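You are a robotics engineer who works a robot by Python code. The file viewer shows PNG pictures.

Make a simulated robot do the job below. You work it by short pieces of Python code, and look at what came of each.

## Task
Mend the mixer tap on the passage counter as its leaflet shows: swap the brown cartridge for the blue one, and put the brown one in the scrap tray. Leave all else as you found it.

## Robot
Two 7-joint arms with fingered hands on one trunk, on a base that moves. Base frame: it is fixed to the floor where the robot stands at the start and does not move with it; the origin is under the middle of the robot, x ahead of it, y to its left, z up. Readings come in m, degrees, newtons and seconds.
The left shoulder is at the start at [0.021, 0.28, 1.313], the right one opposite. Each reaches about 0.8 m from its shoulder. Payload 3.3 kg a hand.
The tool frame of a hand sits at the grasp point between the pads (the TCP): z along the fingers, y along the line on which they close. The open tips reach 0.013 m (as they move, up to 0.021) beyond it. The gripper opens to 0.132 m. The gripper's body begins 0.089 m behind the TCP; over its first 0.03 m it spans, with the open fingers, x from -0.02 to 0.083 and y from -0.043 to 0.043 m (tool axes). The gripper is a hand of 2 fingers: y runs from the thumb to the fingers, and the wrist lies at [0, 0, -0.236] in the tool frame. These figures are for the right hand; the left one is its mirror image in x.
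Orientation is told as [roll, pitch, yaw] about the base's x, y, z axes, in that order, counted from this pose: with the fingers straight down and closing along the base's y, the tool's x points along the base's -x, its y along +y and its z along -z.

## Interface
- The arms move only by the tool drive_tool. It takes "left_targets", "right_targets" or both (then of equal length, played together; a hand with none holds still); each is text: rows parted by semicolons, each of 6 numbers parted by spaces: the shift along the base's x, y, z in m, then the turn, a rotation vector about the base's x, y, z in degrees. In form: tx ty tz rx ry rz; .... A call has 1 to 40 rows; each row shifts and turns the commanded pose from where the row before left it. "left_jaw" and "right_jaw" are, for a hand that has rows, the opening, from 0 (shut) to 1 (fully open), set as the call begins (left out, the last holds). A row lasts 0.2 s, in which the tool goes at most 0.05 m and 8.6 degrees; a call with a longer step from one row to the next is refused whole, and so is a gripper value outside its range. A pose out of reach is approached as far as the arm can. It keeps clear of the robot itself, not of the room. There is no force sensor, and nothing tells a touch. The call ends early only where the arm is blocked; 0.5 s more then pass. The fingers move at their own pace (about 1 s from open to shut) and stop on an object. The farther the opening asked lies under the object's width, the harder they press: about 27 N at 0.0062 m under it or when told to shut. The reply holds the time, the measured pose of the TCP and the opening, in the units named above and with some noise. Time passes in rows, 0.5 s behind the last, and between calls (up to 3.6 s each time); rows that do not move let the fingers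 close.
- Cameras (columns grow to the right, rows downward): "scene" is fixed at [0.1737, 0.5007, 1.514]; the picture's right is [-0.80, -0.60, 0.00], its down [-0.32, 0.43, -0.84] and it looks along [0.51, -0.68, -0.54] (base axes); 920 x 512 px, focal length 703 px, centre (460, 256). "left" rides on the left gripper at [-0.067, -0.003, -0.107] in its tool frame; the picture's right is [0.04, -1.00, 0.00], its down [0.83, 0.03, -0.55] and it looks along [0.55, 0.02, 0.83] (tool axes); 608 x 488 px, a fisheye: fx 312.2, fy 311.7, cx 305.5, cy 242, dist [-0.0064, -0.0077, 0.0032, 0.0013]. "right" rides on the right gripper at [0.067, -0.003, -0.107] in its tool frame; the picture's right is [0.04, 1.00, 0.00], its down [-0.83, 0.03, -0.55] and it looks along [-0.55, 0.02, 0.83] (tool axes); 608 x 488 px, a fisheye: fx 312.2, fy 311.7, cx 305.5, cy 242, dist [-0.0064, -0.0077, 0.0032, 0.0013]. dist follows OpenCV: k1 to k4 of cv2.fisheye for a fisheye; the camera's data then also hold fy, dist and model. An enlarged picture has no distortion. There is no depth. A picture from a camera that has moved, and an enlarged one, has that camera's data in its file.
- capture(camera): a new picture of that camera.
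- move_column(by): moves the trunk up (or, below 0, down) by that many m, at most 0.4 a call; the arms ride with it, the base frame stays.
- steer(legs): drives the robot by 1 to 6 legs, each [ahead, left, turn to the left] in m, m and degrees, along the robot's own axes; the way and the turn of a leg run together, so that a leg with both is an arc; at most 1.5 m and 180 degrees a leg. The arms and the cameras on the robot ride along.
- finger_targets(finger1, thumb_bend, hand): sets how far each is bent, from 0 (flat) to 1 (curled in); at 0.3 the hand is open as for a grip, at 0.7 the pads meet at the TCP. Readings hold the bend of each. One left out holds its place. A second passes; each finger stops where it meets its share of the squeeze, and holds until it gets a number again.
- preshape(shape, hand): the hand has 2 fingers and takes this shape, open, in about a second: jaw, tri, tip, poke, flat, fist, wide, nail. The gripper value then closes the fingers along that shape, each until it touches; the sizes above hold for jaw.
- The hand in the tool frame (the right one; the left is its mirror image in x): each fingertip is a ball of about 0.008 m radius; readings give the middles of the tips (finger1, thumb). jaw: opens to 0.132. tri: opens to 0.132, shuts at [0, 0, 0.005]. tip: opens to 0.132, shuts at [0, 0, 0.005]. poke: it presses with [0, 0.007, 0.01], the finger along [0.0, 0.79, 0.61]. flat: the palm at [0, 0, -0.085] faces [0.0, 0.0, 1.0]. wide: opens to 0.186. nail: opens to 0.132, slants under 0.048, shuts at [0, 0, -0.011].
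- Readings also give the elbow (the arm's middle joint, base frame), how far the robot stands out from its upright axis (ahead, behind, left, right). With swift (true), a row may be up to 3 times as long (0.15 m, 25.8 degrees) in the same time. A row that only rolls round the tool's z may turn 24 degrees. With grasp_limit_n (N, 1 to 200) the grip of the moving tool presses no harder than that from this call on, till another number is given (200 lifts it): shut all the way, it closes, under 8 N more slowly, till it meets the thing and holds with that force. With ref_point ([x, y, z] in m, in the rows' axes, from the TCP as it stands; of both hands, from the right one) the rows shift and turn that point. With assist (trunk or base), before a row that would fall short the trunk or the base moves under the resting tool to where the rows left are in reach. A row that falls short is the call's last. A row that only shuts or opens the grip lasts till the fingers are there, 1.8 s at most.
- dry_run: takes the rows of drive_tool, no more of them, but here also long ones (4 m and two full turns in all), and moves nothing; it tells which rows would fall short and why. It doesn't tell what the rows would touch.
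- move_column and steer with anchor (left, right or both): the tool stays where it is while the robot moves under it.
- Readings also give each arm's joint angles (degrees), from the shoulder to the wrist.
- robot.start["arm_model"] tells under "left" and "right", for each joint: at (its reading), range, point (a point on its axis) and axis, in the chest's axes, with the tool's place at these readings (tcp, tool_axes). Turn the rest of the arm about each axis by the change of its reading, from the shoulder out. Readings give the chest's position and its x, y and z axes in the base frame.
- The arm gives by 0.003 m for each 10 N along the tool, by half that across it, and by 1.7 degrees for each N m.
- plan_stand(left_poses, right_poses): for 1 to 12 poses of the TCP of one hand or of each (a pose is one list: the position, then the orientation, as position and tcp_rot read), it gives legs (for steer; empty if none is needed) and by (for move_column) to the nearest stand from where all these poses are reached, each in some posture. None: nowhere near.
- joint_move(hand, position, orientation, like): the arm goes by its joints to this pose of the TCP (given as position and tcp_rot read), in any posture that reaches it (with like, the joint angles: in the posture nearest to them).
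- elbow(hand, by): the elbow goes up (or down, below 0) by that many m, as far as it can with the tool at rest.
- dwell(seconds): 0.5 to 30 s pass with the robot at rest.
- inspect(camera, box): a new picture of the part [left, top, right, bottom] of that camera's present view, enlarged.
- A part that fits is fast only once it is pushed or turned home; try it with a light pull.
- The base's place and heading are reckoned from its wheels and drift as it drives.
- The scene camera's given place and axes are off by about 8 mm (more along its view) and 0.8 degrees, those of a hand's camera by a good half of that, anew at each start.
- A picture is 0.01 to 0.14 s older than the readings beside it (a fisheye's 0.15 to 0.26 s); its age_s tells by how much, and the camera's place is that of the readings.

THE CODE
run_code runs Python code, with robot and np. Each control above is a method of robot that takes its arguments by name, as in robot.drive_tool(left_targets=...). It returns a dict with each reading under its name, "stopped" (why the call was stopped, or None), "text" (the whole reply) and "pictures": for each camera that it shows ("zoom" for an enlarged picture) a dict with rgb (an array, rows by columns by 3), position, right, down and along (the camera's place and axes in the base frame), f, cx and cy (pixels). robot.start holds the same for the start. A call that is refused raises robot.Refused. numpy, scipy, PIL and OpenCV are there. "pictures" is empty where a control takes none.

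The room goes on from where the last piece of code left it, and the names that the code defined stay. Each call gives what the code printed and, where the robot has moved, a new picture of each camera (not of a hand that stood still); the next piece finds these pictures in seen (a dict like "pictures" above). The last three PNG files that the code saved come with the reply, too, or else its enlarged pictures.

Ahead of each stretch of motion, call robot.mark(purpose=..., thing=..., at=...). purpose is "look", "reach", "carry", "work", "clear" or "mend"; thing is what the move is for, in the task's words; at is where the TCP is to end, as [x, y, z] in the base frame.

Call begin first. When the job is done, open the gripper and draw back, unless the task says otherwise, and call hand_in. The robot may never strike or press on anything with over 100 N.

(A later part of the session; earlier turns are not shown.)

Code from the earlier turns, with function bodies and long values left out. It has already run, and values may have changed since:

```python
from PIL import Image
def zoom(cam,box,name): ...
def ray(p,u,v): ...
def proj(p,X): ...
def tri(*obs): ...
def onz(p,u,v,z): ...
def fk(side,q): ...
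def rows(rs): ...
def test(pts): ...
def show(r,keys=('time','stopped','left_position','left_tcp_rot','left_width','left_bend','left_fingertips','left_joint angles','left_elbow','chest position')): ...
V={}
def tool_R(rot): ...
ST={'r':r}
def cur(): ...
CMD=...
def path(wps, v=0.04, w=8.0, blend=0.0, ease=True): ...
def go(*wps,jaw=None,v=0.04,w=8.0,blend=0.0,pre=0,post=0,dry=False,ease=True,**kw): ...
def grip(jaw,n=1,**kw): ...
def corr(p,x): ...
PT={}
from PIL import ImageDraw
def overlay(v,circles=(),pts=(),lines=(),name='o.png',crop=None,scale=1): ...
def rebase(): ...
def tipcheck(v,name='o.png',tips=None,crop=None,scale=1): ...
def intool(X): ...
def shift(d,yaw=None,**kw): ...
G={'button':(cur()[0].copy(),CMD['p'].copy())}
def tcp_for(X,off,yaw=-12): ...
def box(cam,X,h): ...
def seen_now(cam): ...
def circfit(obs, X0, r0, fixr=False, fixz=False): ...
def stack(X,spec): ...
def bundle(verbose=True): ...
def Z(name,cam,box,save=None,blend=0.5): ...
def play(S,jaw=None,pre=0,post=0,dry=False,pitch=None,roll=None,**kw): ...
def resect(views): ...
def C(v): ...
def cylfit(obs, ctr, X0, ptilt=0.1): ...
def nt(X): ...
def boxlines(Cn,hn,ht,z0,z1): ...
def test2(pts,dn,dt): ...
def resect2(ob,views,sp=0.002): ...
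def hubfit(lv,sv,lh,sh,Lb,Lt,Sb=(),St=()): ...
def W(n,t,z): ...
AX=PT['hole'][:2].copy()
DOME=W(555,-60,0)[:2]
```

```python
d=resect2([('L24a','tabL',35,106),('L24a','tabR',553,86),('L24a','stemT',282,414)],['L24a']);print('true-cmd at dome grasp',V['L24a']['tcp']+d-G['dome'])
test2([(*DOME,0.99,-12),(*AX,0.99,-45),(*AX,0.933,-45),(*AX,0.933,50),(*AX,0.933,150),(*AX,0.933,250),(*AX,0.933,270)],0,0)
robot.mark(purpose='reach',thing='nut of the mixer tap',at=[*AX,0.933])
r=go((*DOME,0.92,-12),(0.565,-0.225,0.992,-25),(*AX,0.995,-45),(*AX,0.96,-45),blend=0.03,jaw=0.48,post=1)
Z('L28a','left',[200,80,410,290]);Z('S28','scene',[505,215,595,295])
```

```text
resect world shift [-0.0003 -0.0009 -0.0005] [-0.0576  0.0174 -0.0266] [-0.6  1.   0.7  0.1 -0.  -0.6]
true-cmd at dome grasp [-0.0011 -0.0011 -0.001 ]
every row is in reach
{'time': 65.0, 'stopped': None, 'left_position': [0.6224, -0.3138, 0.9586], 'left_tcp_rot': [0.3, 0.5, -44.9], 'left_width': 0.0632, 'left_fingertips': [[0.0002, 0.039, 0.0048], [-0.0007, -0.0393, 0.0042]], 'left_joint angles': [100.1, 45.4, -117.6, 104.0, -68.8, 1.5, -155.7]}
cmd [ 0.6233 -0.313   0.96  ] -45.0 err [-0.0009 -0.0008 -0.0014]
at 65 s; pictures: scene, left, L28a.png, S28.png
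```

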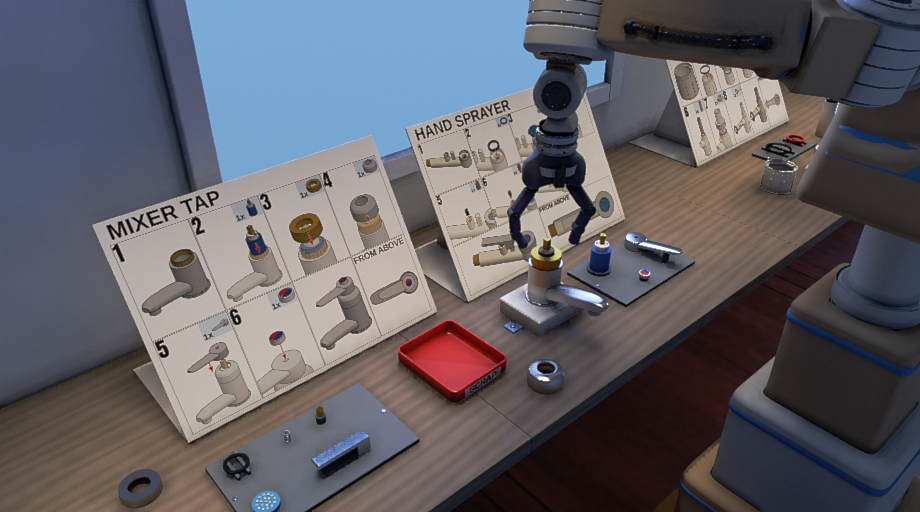

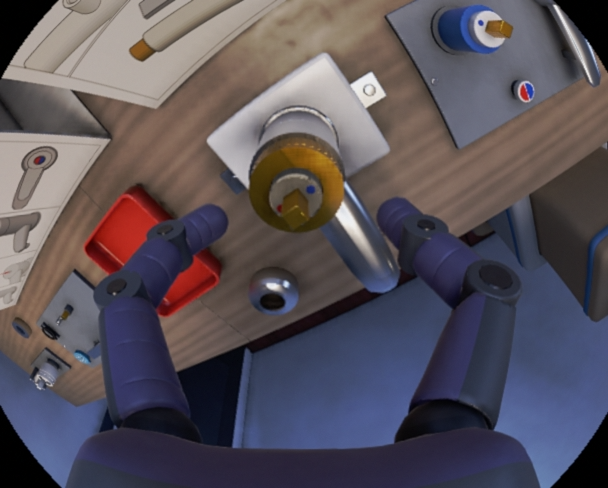

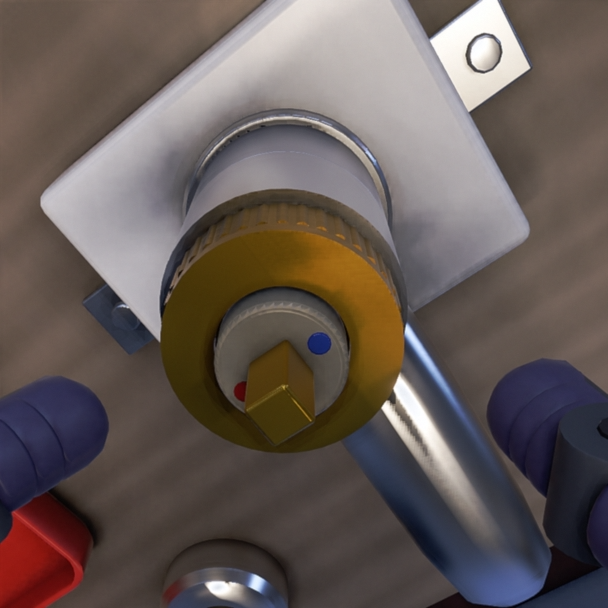

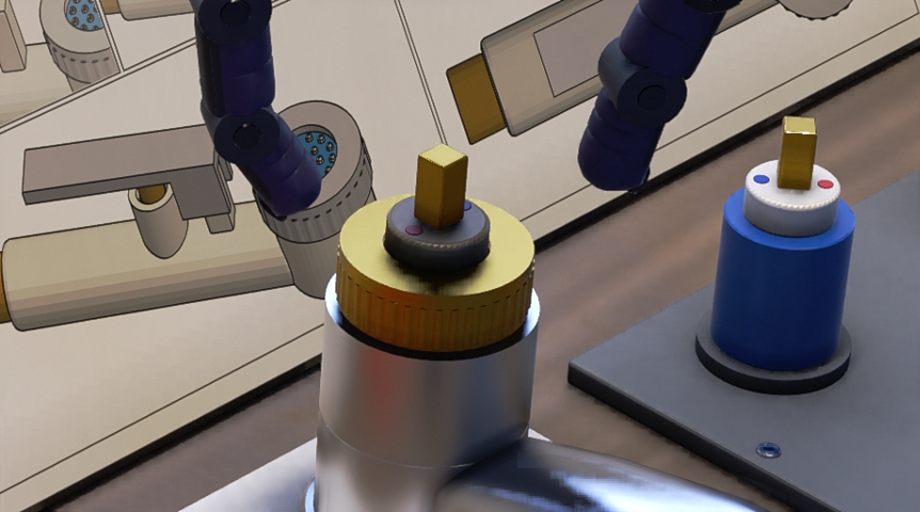

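```python
PT['bluT']=np.array([0.6215,-0.3215,0.9405]);PT['redT']=np.array([0.6252,-0.3046,0.9405])
Z('L28a','left',[200,80,410,290])
d=resect2([('L28a','tabL',124,316),('L28a','tabR',484,52),('L28a','stemT',279.5,415),('L28a','bluT',319,343)],['L28a']);print('true-cmd',V['L28a']['tcp']+d-CMD['p'])
print(circfit([('S28',0,0,[(339,242),(535,251),(435,295),(380,286),(490,288),(370,205),(505,211)]),('L28a',0,0,[(162,345),(404,340),(283,452),(285,229),(200,420),(365,420)])],[*AX,0.9335],0.0233))
Z('S28b','scene',[522,232,572,282])
cs=stack([*AX,0],[(0.9335,0.0233),(0.9185,0.0236),(0.9165,0.0255)])
overlay('S28b',cs,name='a.png');overlay('L28a',cs,name='b.png')
```

```text
resect world shift [-0.0015 -0.0012  0.0029] [-0.0515  0.0761  0.0698] [ 0.1  0.6  1.3  0.5 -1.3  0.   0.6 -0.6]
true-cmd [-0.0023 -0.0014  0.0023]
(array([ 0.6235, -0.3132,  0.9331,  0.0232]), array([ 0.3 ,  0.32, -0.24,  1.14, -0.8 , -0.23,  0.41, -0.42,  0.19,  0.19, -0.34, -0.25, -0.28, -0.  , -0.01]))
at 65 s; pictures: S28b.png, a.png, b.png
```

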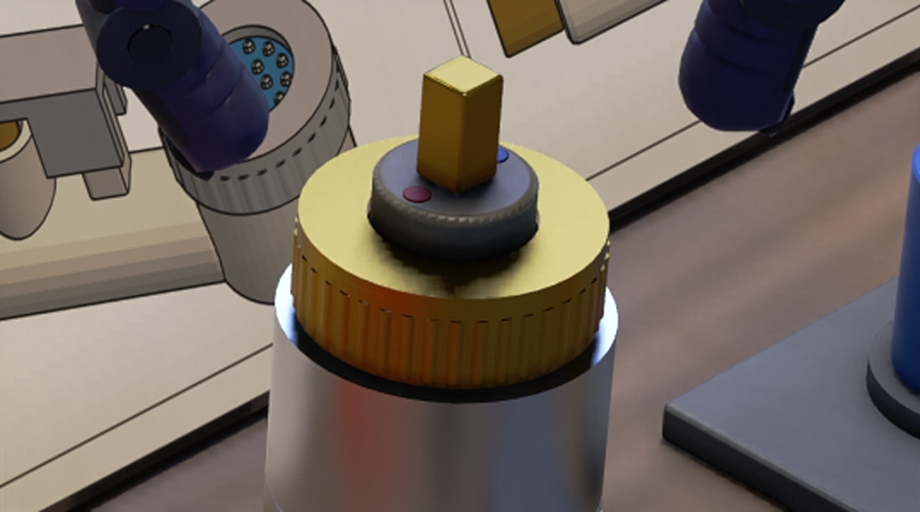

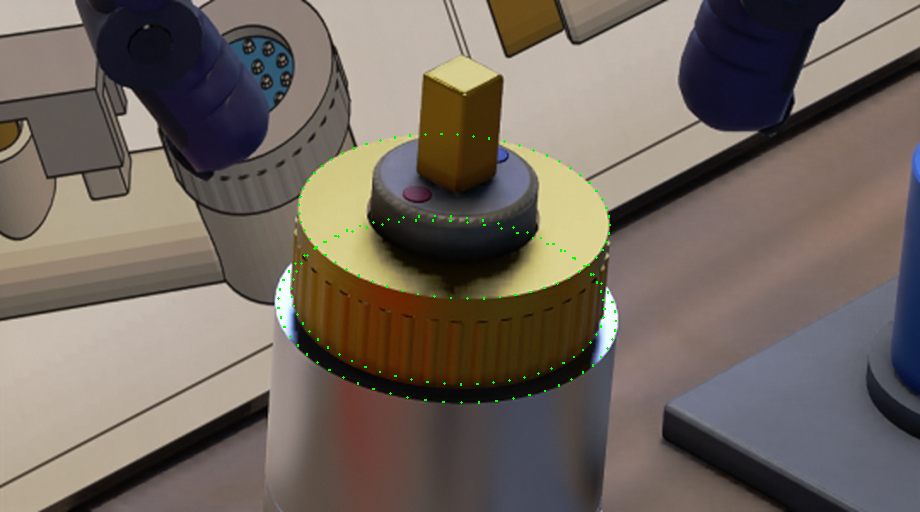

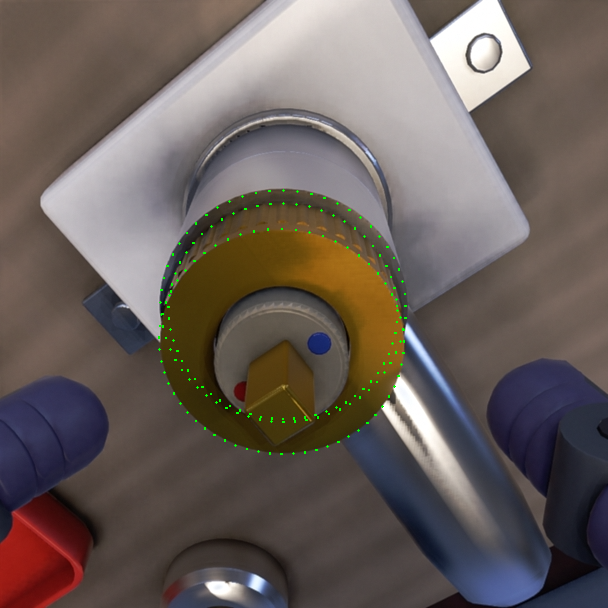

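```python
def tipov(v,tcp,name,rot=None,crop=None,scale=1):
    c=C(v);im=Image.fromarray(c['rgb']);d=ImageDraw.Draw(im)
    for t in ST['r']['left_fingertips']:
        X=np.array(tcp)+tool_R(rot if rot is not None else cur()[1])@np.array([0,t[1],t[2]]);u,w=proj(c,X);rr=0.008*c['f']/((X-c['position'])@c['along'])
        d.ellipse([u-rr,w-rr,u+rr,w+rr],outline=(0,255,0))
    im.save(name)
tipov('S28b',CMD['p'],'a.png')
r=robot.dwell(seconds=0.5) if False else None
print(V['L28a']['age_s'],ST['r']['text'])
```

```text
0.212 time: 65.0
left_position: [0.6224, -0.3138, 0.9586]
left_tcp_rot: [0.3, 0.5, -44.9]
left_width: 0.0632
left_shape: jaw
left_bend: [0.51, 0.51]
left_fingertips: [[0.0002, 0.039, 0.0048], [-0.0007, -0.0393, 0.0042]]
left_joint angles: [100.1, 45.4, -117.6, 104.0, -68.8, 1.5, -155.7]
left_elbow: [0.5203, -0.1573, 1.34]
right_position: [0.4714, -1.0189, 1.1413]
right_tcp_rot: [0.1, 0.1, -12.0]
right_width: 0.1319
right_shape: jaw
right_bend: [0.3, 0.3]
right_fingertips: [[0.0, 0.0736, 0.0053], [-0.0002, -0.0739, 0.0055]]
right_joint angles: [-34.9, 138.1, 34.4, 105.7, -67.1, 32.7, 51.1]
right_elbow: [0.2604, -1.0514, 1.4903]
left joints allow a turn about the tool's z of: [20.0, -330.0]
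trunk travel left (down, up): [-0.596, 0.165]
robot x, y, heading: [0.1862, -0.5653, -12.2]
stands out: [0.454, 0.303, 0.544, 0.539]
chest position: [0.1945, -0.5672, 1.3135]
chest axes: [[0.9781, -0.2078, -0.0089], [0.2078, 0.9782, -0.0001], [0.0087, -0.0018, 1.0]]
at 65 s; pictures: a.png
```

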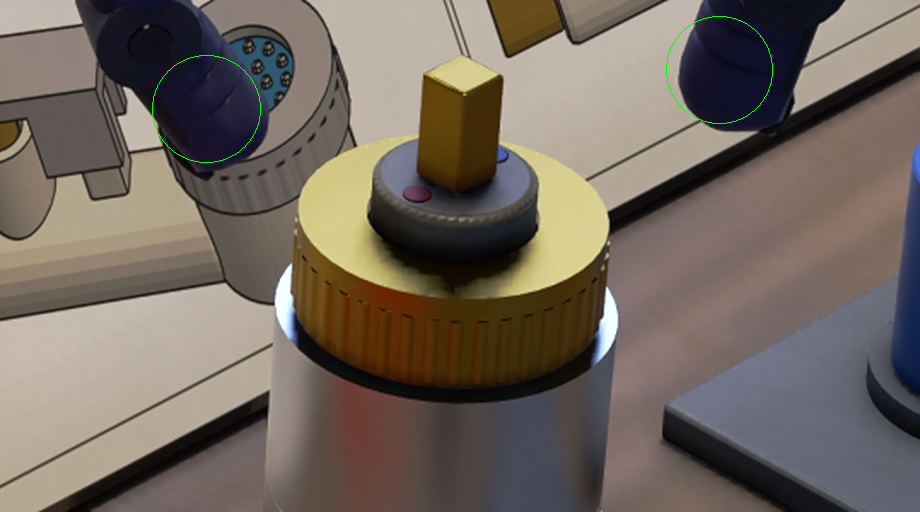

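```python
dd=np.array([-0.0012,-0.0011,-0.001]);CMD['p']=CMD['p']+dd;G['dome']=G['dome']+dd;G['domerest']=G['domerest']+dd;G['leverrest']=G['leverrest']+dd+np.array([0.0008,0.0011,-0.0005])
r=go((*AX,0.9315,-45),v=0.012)
r=grip(0,grasp_limit_n=30)
Z('S29a','scene',[522,232,572,282])
robot.mark(purpose='work',thing='nut of the mixer tap',at=[*AX,0.934])
r=shift([0,0,0.003],post=1)
Z('S29b','scene',[522,232,572,282]);Z('L29','left',[200,120,410,330])
```

```text
{'time': 66.5, 'stopped': None, 'left_position': [0.6218, -0.3138, 0.9325], 'left_tcp_rot': [0.4, 0.2, -44.9], 'left_width': 0.0632, 'left_fingertips': [[0.0002, 0.039, 0.0048], [-0.0007, -0.0393, 0.0042]], 'left_joint angles': [97.8, 44.3, -121.0, 102.0, -64.0, -0.2, -156.8]}
cmd [ 0.6233 -0.313   0.9315] -45.0 err [-0.0015 -0.0008  0.001 ]
{'time': 67.8, 'stopped': None, 'left_position': [0.6221, -0.3133, 0.931], 'left_tcp_rot': [0.4, 0.2, -44.9], 'left_width': 0.0408, 'left_fingertips': [[0.0, 0.0271, 0.005], [0.0003, -0.0279, 0.0036]], 'left_joint angles': [97.8, 44.4, -120.8, 102.0, -64.2, -0.2, -156.8]}
cmd [ 0.6233 -0.313   0.9315] -45.0 err [-0.0012 -0.0003 -0.0005]
{'time': 68.3, 'stopped': None, 'left_position': [0.6222, -0.3134, 0.9314], 'left_tcp_rot': [0.4, 0.5, -45.0], 'left_width': 0.0405, 'left_fingertips': [[0.0, 0.0271, 0.005], [0.0003, -0.0279, 0.0036]], 'left_joint angles': [97.9, 44.3, -120.7, 101.9, -64.4, 0.0, -156.7]}
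cmd [ 0.6233 -0.313   0.9345] -45.0 err [-0.0011 -0.0004 -0.0031]
at 68 s; pictures: scene, left, S29a.png, S29b.png, L29.png
```

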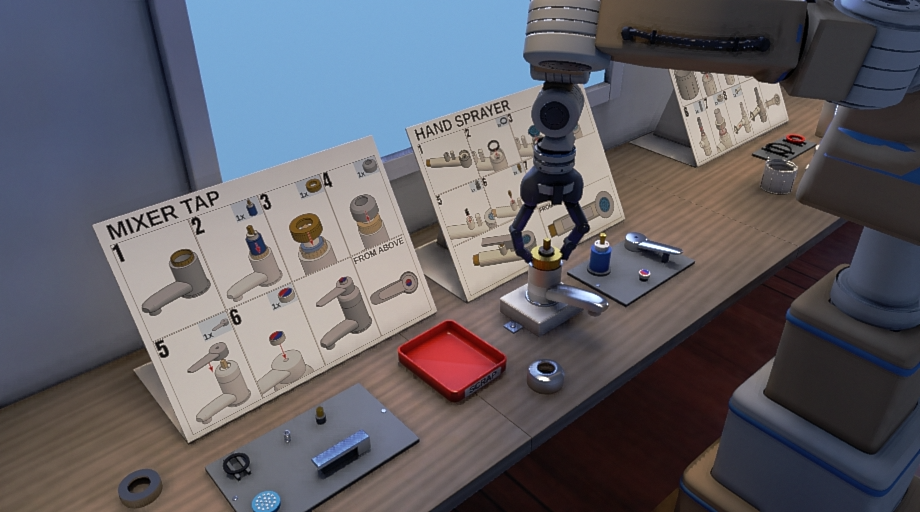

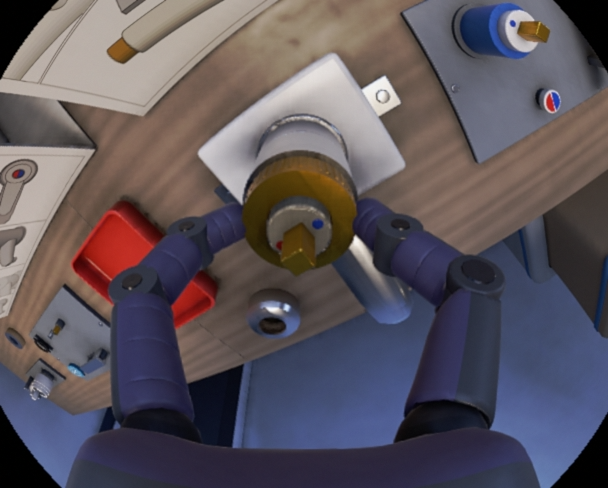

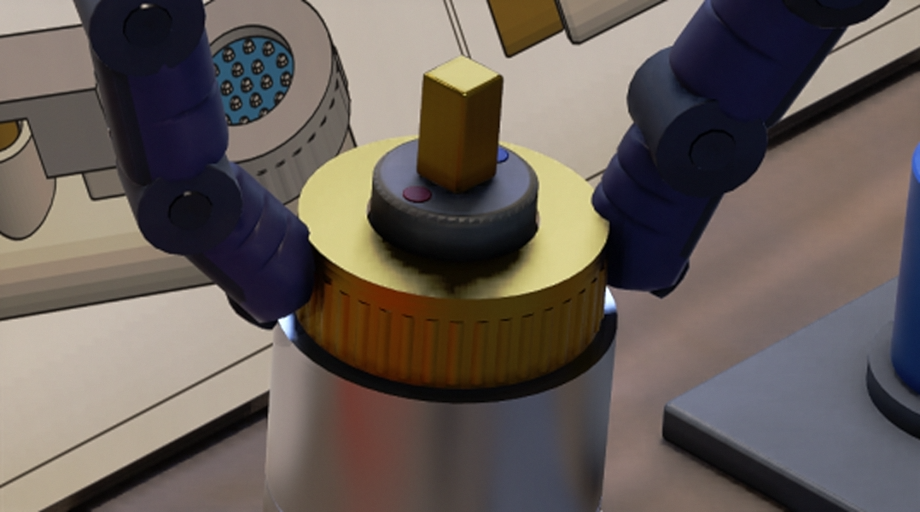

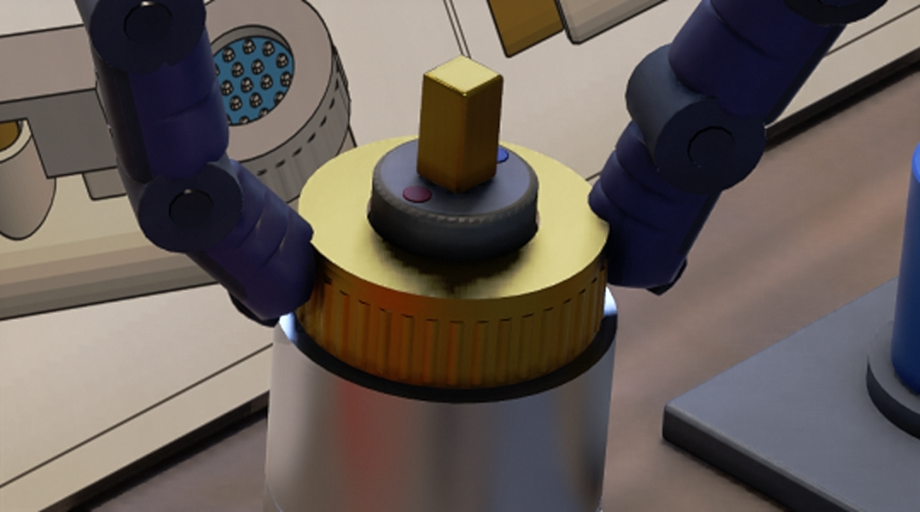

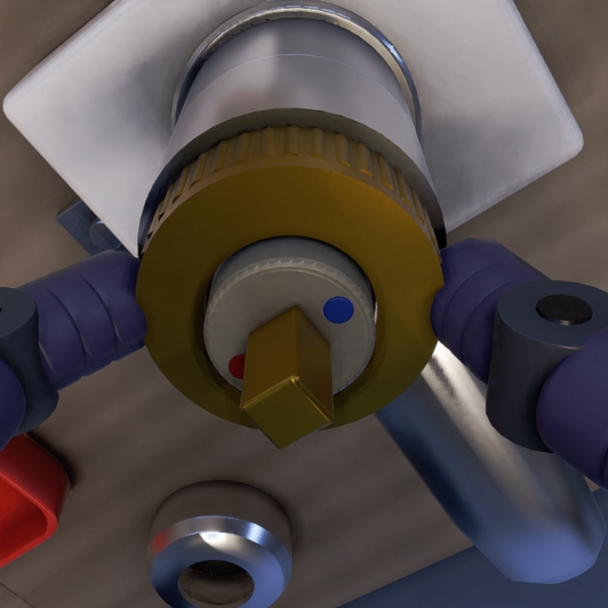

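```python
r=shift([0,0,0],yaw=45,w=15,post=1)
Z('S30','scene',[522,232,572,282]);Z('L30','left',[200,120,410,330])
overlay('S30',stack([*AX,0],[(0.9335,0.0233),(0.9185,0.0236)]),name='S30.png')
```

```text
{'time': 70.3, 'stopped': None, 'left_position': [0.6238, -0.3136, 0.9338], 'left_tcp_rot': [0.3, 0.1, 45.3], 'left_width': 0.0404, 'left_fingertips': [[0.0, 0.0271, 0.005], [0.0003, -0.0279, 0.0036]], 'left_joint angles': [90.5, 46.4, -109.1, 100.2, -71.4, -3.3, -69.3]}
cmd [ 0.6233 -0.313   0.9345] 45.0 err [ 0.0005 -0.0006 -0.0007]
at 70 s; pictures: scene, left, L30.png, S30.png
```

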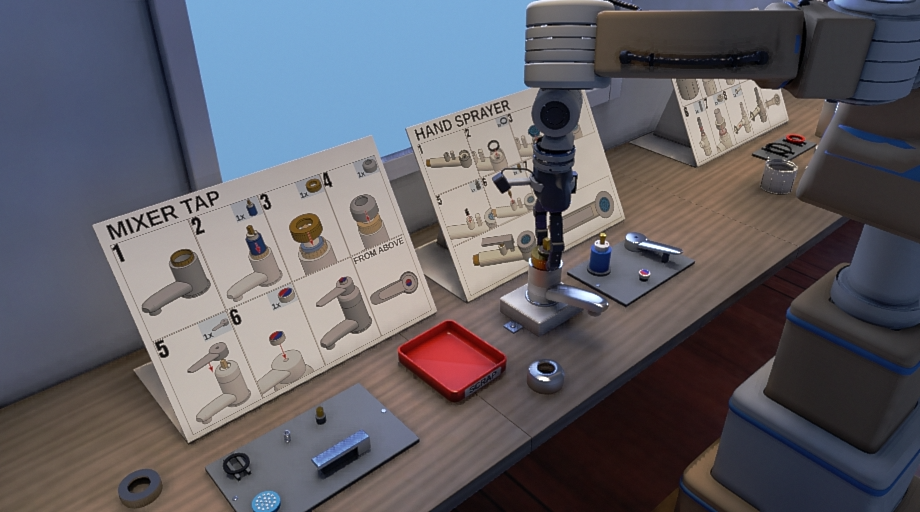

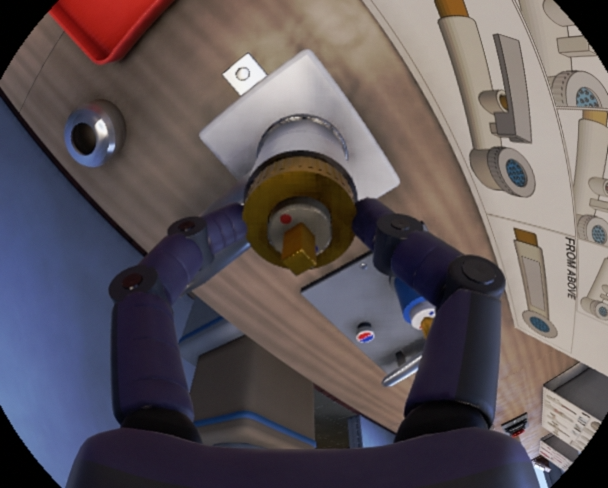

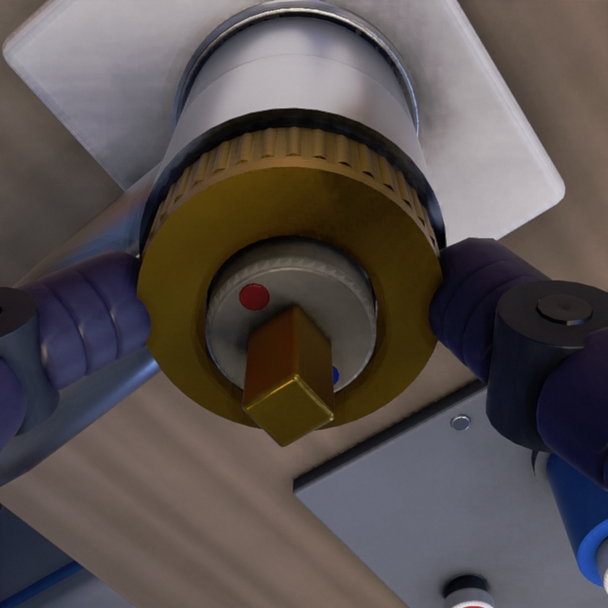

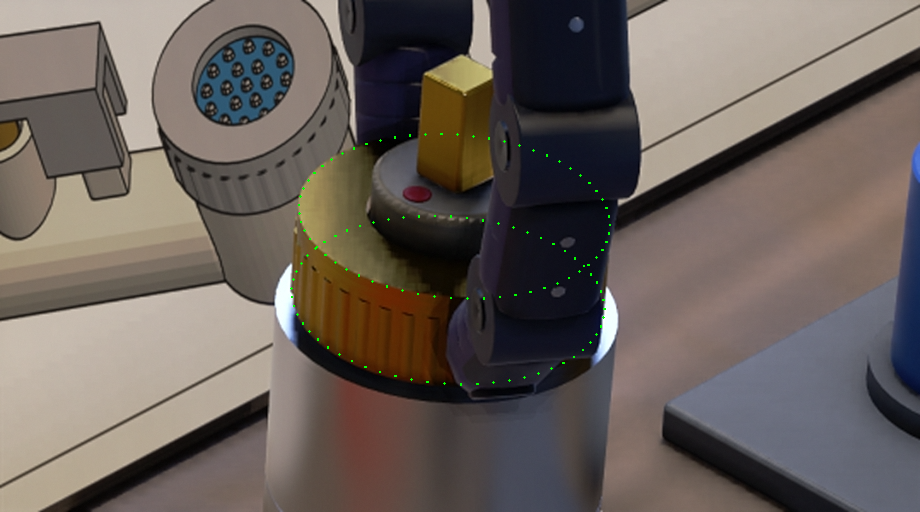

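```python
def side(vs,crop,scale,name):
    ims=[Image.fromarray(V[v]['rgb']).crop(crop) for v in vs];w,h=ims[0].size
    out=Image.new('RGB',(int(w*scale)*len(ims),int(h*scale)))
    for i,im in enumerate(ims): out.paste(im.resize((int(w*scale),int(h*scale)),Image.LANCZOS),(i*int(w*scale),0))
    out.save(name)
side(['S28b','S29b','S30'],(290,130,450,410),2.5,'a.png')
side(['L29','L30'],(130,90,460,340),2,'b.png')
for v in ['S28b','S29b','S30']:
    g=V[v]['rgb'].astype(float);col=g[340:410,395:425].mean(1);y=col[:,0]-col[:,2]
    print(v,np.round(y[25:55:2]))
```

```text
S28b [77. 76. 74. 72. 68. 65. 60. 54. 44. 27.  9. -0. -1.  0.  1.]
S29b [76. 76. 74. 72. 68. 64. 61. 54. 44. 27.  9. -0. -1.  0.  1.]
S30 [77. 76. 75. 73. 69. 65. 60. 49. 30. 10. -2. -4. -3. -3. -3.]
at 70 s; pictures: a.png, b.png
```

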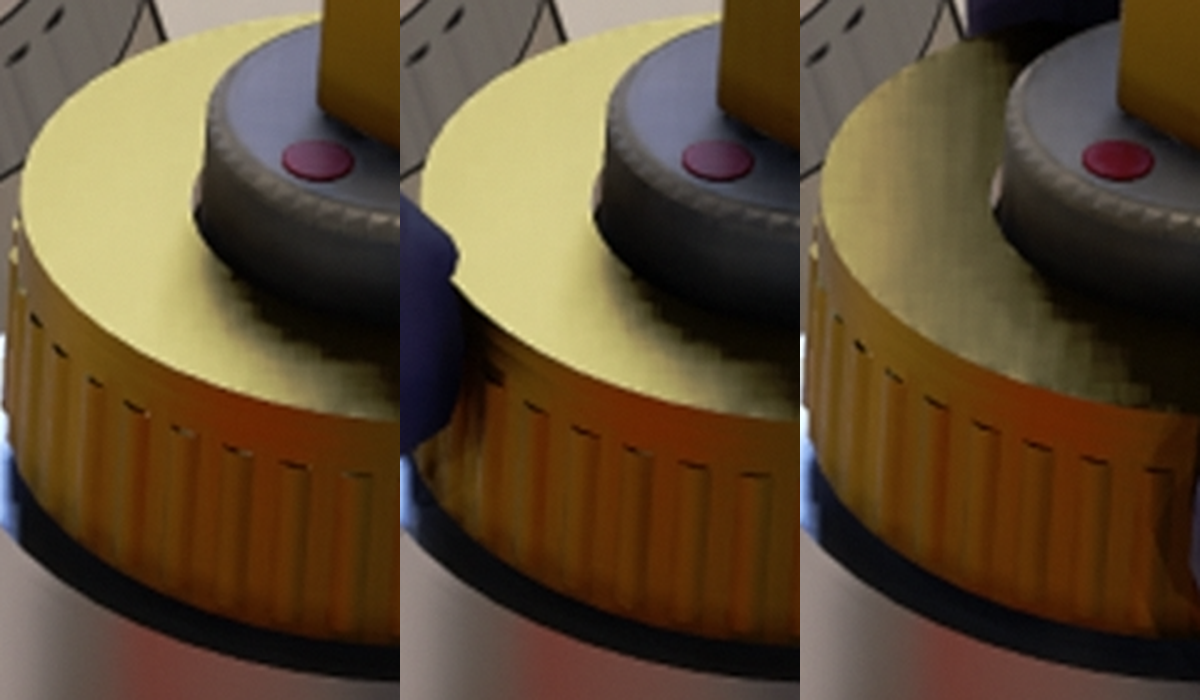

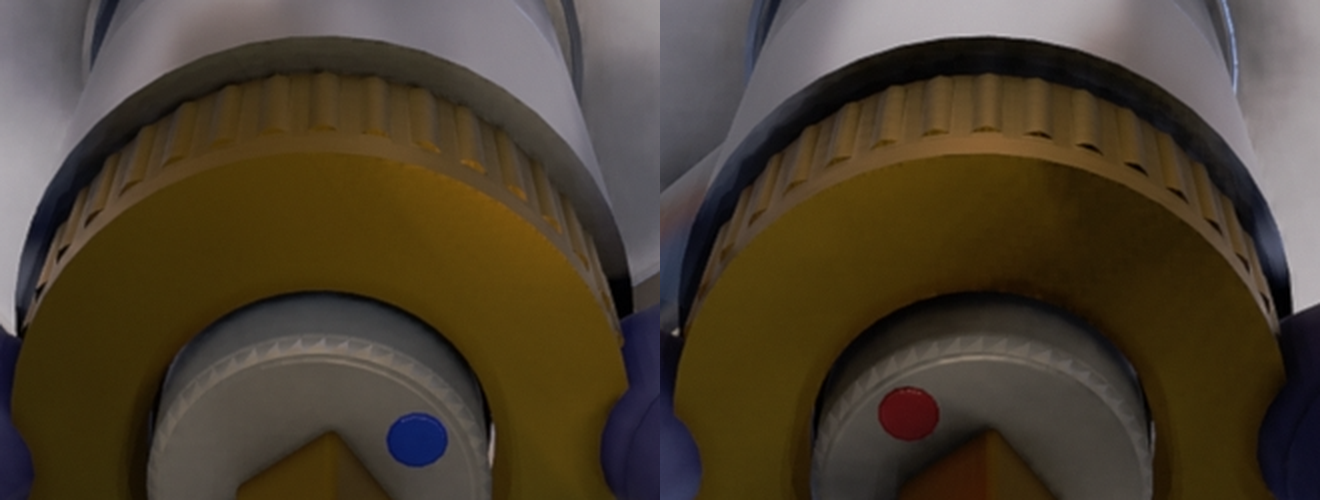

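```python
def nutz(v):
    g=V[v]['rgb'].astype(float);col=g[300:410,395:425].mean(1);y=col[:,0]-col[:,2]
    i=np.max(np.where(y>35)[0]);e=300+i+(y[i]-35)/(y[i]-y[i+1]);return (382.1-e)/5.8
r=shift([0,0,0],yaw=270,w=20,post=1)
Z('S31','scene',[522,232,572,282]);Z('L31','left',[200,120,410,330])
overlay('S31',stack([*AX,0],[(0.9335,0.0233),(0.9185,0.0236)]),name='S31.png')
print([round(nutz(v),2) for v in ('S28b','S30','S31')])
```

```text
{'time': 73.3, 'stopped': None, 'left_position': [0.6234, -0.3117, 0.9336], 'left_tcp_rot': [0.0, 0.1, -89.7], 'left_width': 0.0404, 'left_fingertips': [[0.0, 0.0271, 0.005], [0.0003, -0.0279, 0.0036]], 'left_joint angles': [89.8, 47.0, -107.5, 100.4, -72.4, -3.8, 155.2]}
cmd [ 0.6233 -0.313   0.9345] 270.0 err [ 0.0001  0.0013 -0.0009]
[np.float64(-0.0), np.float64(0.27), np.float64(1.01)]
at 73 s; pictures: scene, left, L31.png, S31.png
```

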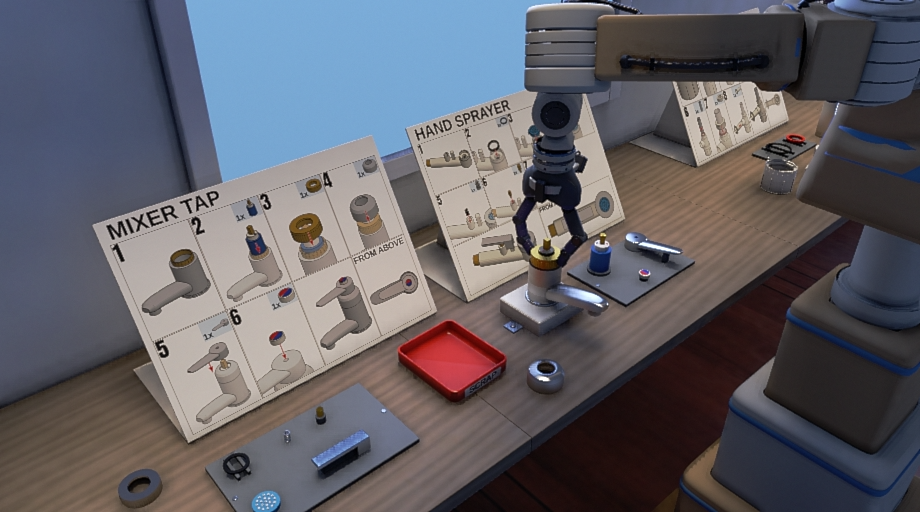

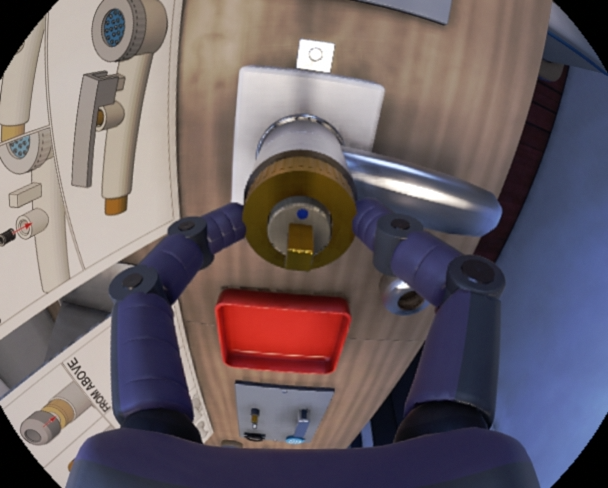

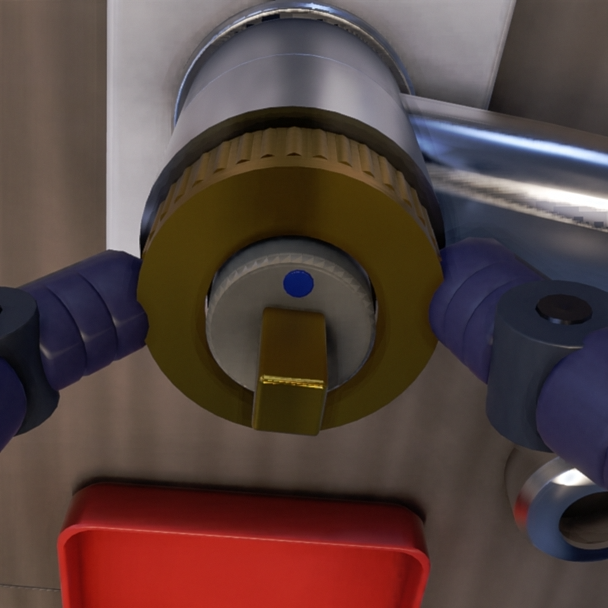

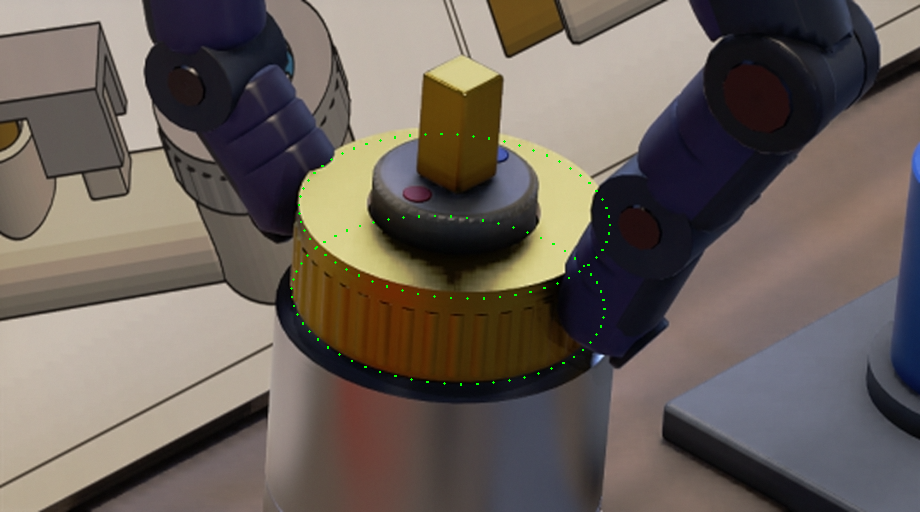

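```python
def yawrows(y0,y1,z,w=22):
    n=int(np.ceil(abs(y1-y0)/w+0.8));wt=np.ones(n);wt[0]=0.6;wt[-1]=0.6
    return [np.r_[CMD['p'][:2],z,y0+(y1-y0)*t] for t in np.cumsum(wt)/wt.sum()]
def windback(y1,z,jaw=0.45):
    y0=CMD['yaw'];S=[np.r_[CMD['p'][:2],(z+CMD['p'][2])/2,y0],np.r_[CMD['p'][:2],z,y0]]+yawrows(y0,y1,z,w=23)
    return play(np.array(S),jaw=jaw)
def stroke(y1,z,w=20,post=0):
    y0=CMD['yaw'];S=[np.r_[CMD['p'][:2],z,y0]]+yawrows(y0,y1,z,w)
    return play(np.array(S),post=post)
r=windback(-50,0.9326)
r=grip(0)
r=stroke(275,0.9358)
Z('S32','scene',[522,232,572,282]);Z('L32','left',[200,120,410,330])
overlay('S32',stack([*AX,0],[(0.9335,0.0233),(0.9185,0.0236)]),name='S32.png')
print(round(nutz('S32'),2))
```

```text
{'time': 77.8, 'stopped': None, 'left_position': [0.6233, -0.3137, 0.9345], 'left_tcp_rot': [0.2, 0.2, -50.0], 'left_width': 0.0594, 'left_fingertips': [[-0.0003, 0.0381, 0.0045], [0.0001, -0.0376, 0.0047]], 'left_joint angles': [102.8, 42.0, -129.2, 102.7, -58.3, 2.3, -159.7]}
cmd [ 0.6233 -0.313   0.9326] -50.0 err [-0.     -0.0007  0.0019]
{'time': 79.2, 'stopped': None, 'left_position': [0.623, -0.3127, 0.9321], 'left_tcp_rot': [0.2, 0.3, -49.7], 'left_width': 0.0405, 'left_fingertips': [[-0.0003, 0.0278, 0.005], [0.0004, -0.0281, 0.0039]], 'left_joint angles': [102.6, 42.0, -129.2, 102.5, -58.3, 2.3, -159.5]}
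cmd [ 0.6233 -0.313   0.9326] -50.0 err [-0.0003  0.0003 -0.0005]
{'time': 83.6, 'stopped': None, 'left_position': [0.6238, -0.312, 0.9356], 'left_tcp_rot': [0.0, 0.0, -85.1], 'left_width': 0.0399, 'left_fingertips': [[-0.0003, 0.0278, 0.005], [0.0004, -0.0281, 0.0039]], 'left_joint angles': [89.7, 47.3, -105.8, 100.8, -74.0, -3.6, 160.0]}
cmd [ 0.6233 -0.313   0.9358] 275.0 err [ 0.0005  0.001  -0.0002]
2.22
at 84 s; pictures: scene, left, L32.png, S32.png
```

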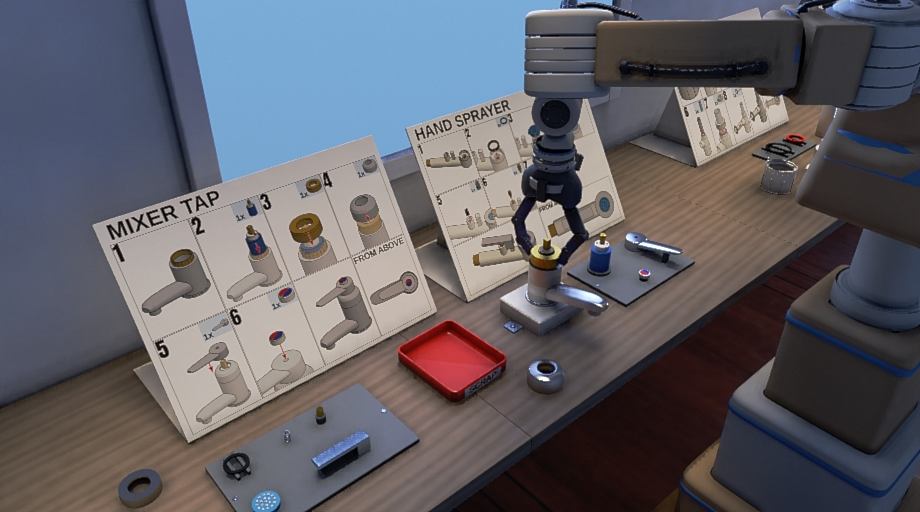

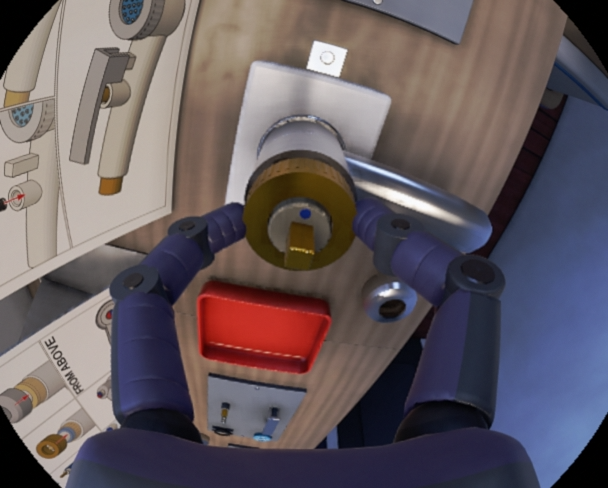

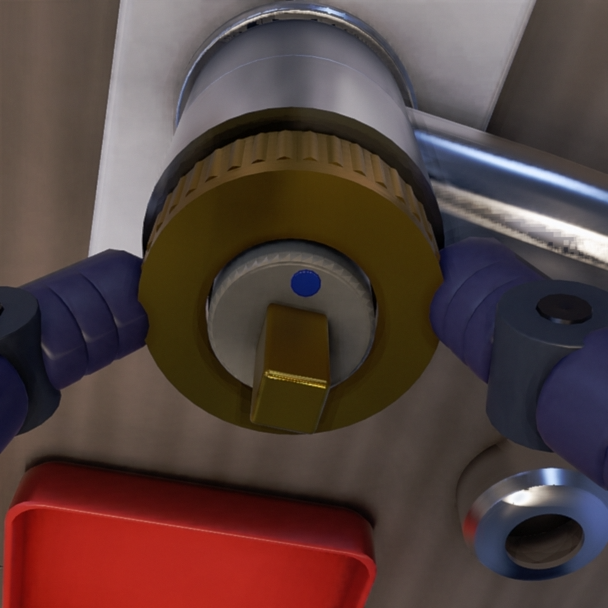

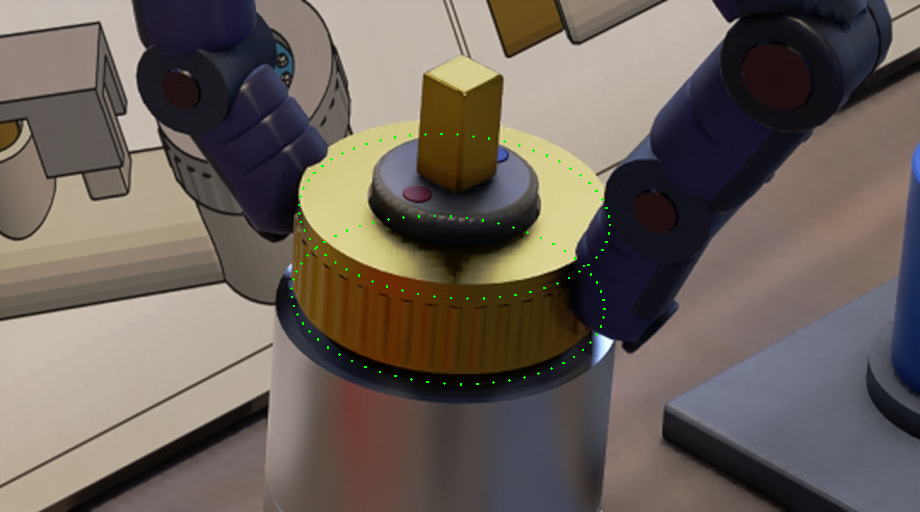

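```python
r=shift([0,0,0.003],post=1)
Z('S33','scene',[522,232,572,282])
overlay('S33',stack([*AX,0],[(0.9335,0.0233),(0.9185,0.0236)]),name='S33.png')
print(round(nutz('S33'),2))
```

```text
{'time': 84.2, 'stopped': None, 'left_position': [0.622, -0.3135, 0.9355], 'left_tcp_rot': [0.0, 0.0, -85.0], 'left_width': 0.0399, 'left_fingertips': [[-0.0003, 0.0278, 0.005], [0.0004, -0.0281, 0.0039]], 'left_joint angles': [89.8, 47.5, -105.7, 101.2, -74.2, -3.7, 160.2]}
cmd [ 0.6233 -0.313   0.9388] 275.0 err [-0.0013 -0.0005 -0.0033]
2.22
at 84 s; pictures: scene, S33.png
```

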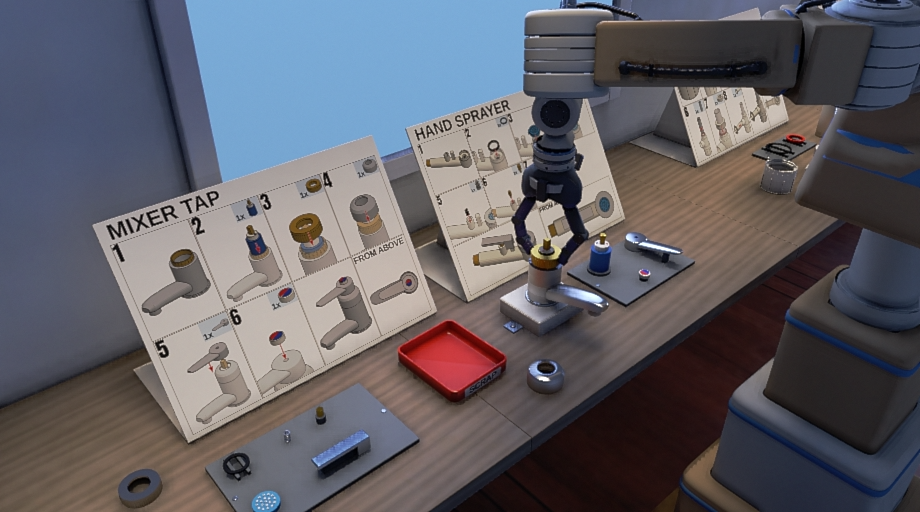

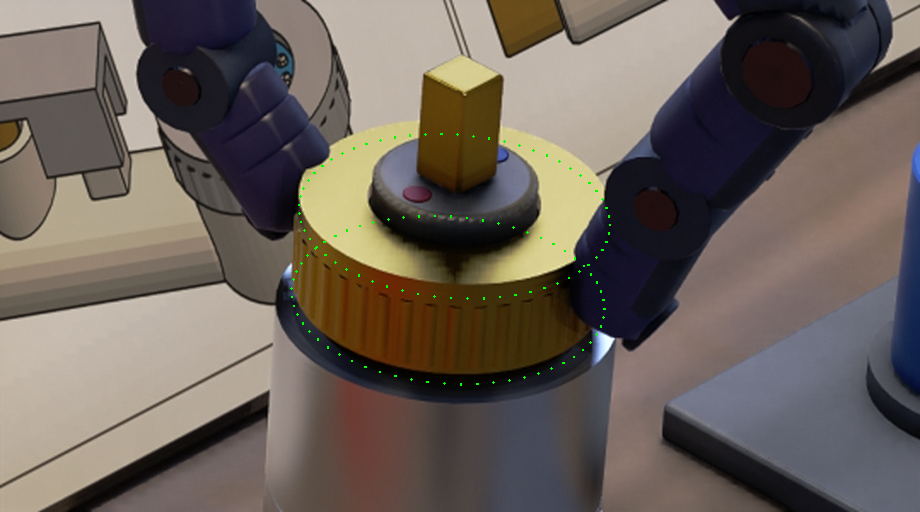

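```python
r=windback(-50,0.9338)
r=grip(0)
r=stroke(275,0.9385)
Z('S34','scene',[522,232,572,282]);Z('L34','left',[200,120,410,330])
overlay('S34',stack([*AX,0],[(0.9335,0.0233),(0.9185,0.0236)]),name='S34.png')
print(round(nutz('S34'),2))
```

```text
{'time': 88.0, 'stopped': None, 'left_position': [0.6239, -0.3134, 0.9356], 'left_tcp_rot': [0.3, 0.3, -50.0], 'left_width': 0.059, 'left_fingertips': [[-0.0001, 0.0381, 0.0054], [0.0002, -0.0377, 0.0049]], 'left_joint angles': [102.5, 42.3, -127.8, 102.9, -59.7, 2.1, -159.8]}
cmd [ 0.6233 -0.313   0.9338] -50.0 err [ 0.0006 -0.0004  0.0018]
{'time': 89.6, 'stopped': None, 'left_position': [0.6236, -0.3145, 0.9337], 'left_tcp_rot': [0.4, 0.3, -49.8], 'left_width': 0.0412, 'left_fingertips': [[-0.0009, 0.0288, 0.0057], [0.0004, -0.0281, 0.0039]], 'left_joint angles': [102.4, 42.3, -127.7, 102.9, -59.7, 2.0, -159.6]}
cmd [ 0.6233 -0.313   0.9338] -50.0 err [ 0.0003 -0.0015 -0.0001]
{'time': 93.7, 'stopped': None, 'left_position': [0.6234, -0.3133, 0.9364], 'left_tcp_rot': [0.2, 0.3, -84.5], 'left_width': 0.0405, 'left_fingertips': [[-0.0003, 0.0287, 0.0053], [0.0004, -0.0281, 0.0039]], 'left_joint angles': [88.4, 47.6, -103.2, 101.0, -75.9, -4.5, 160.5]}
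cmd [ 0.6233 -0.313   0.9385] 275.0 err [ 0.0001 -0.0003 -0.0021]
3.49
at 94 s; pictures: scene, L34.png, S34.png
```

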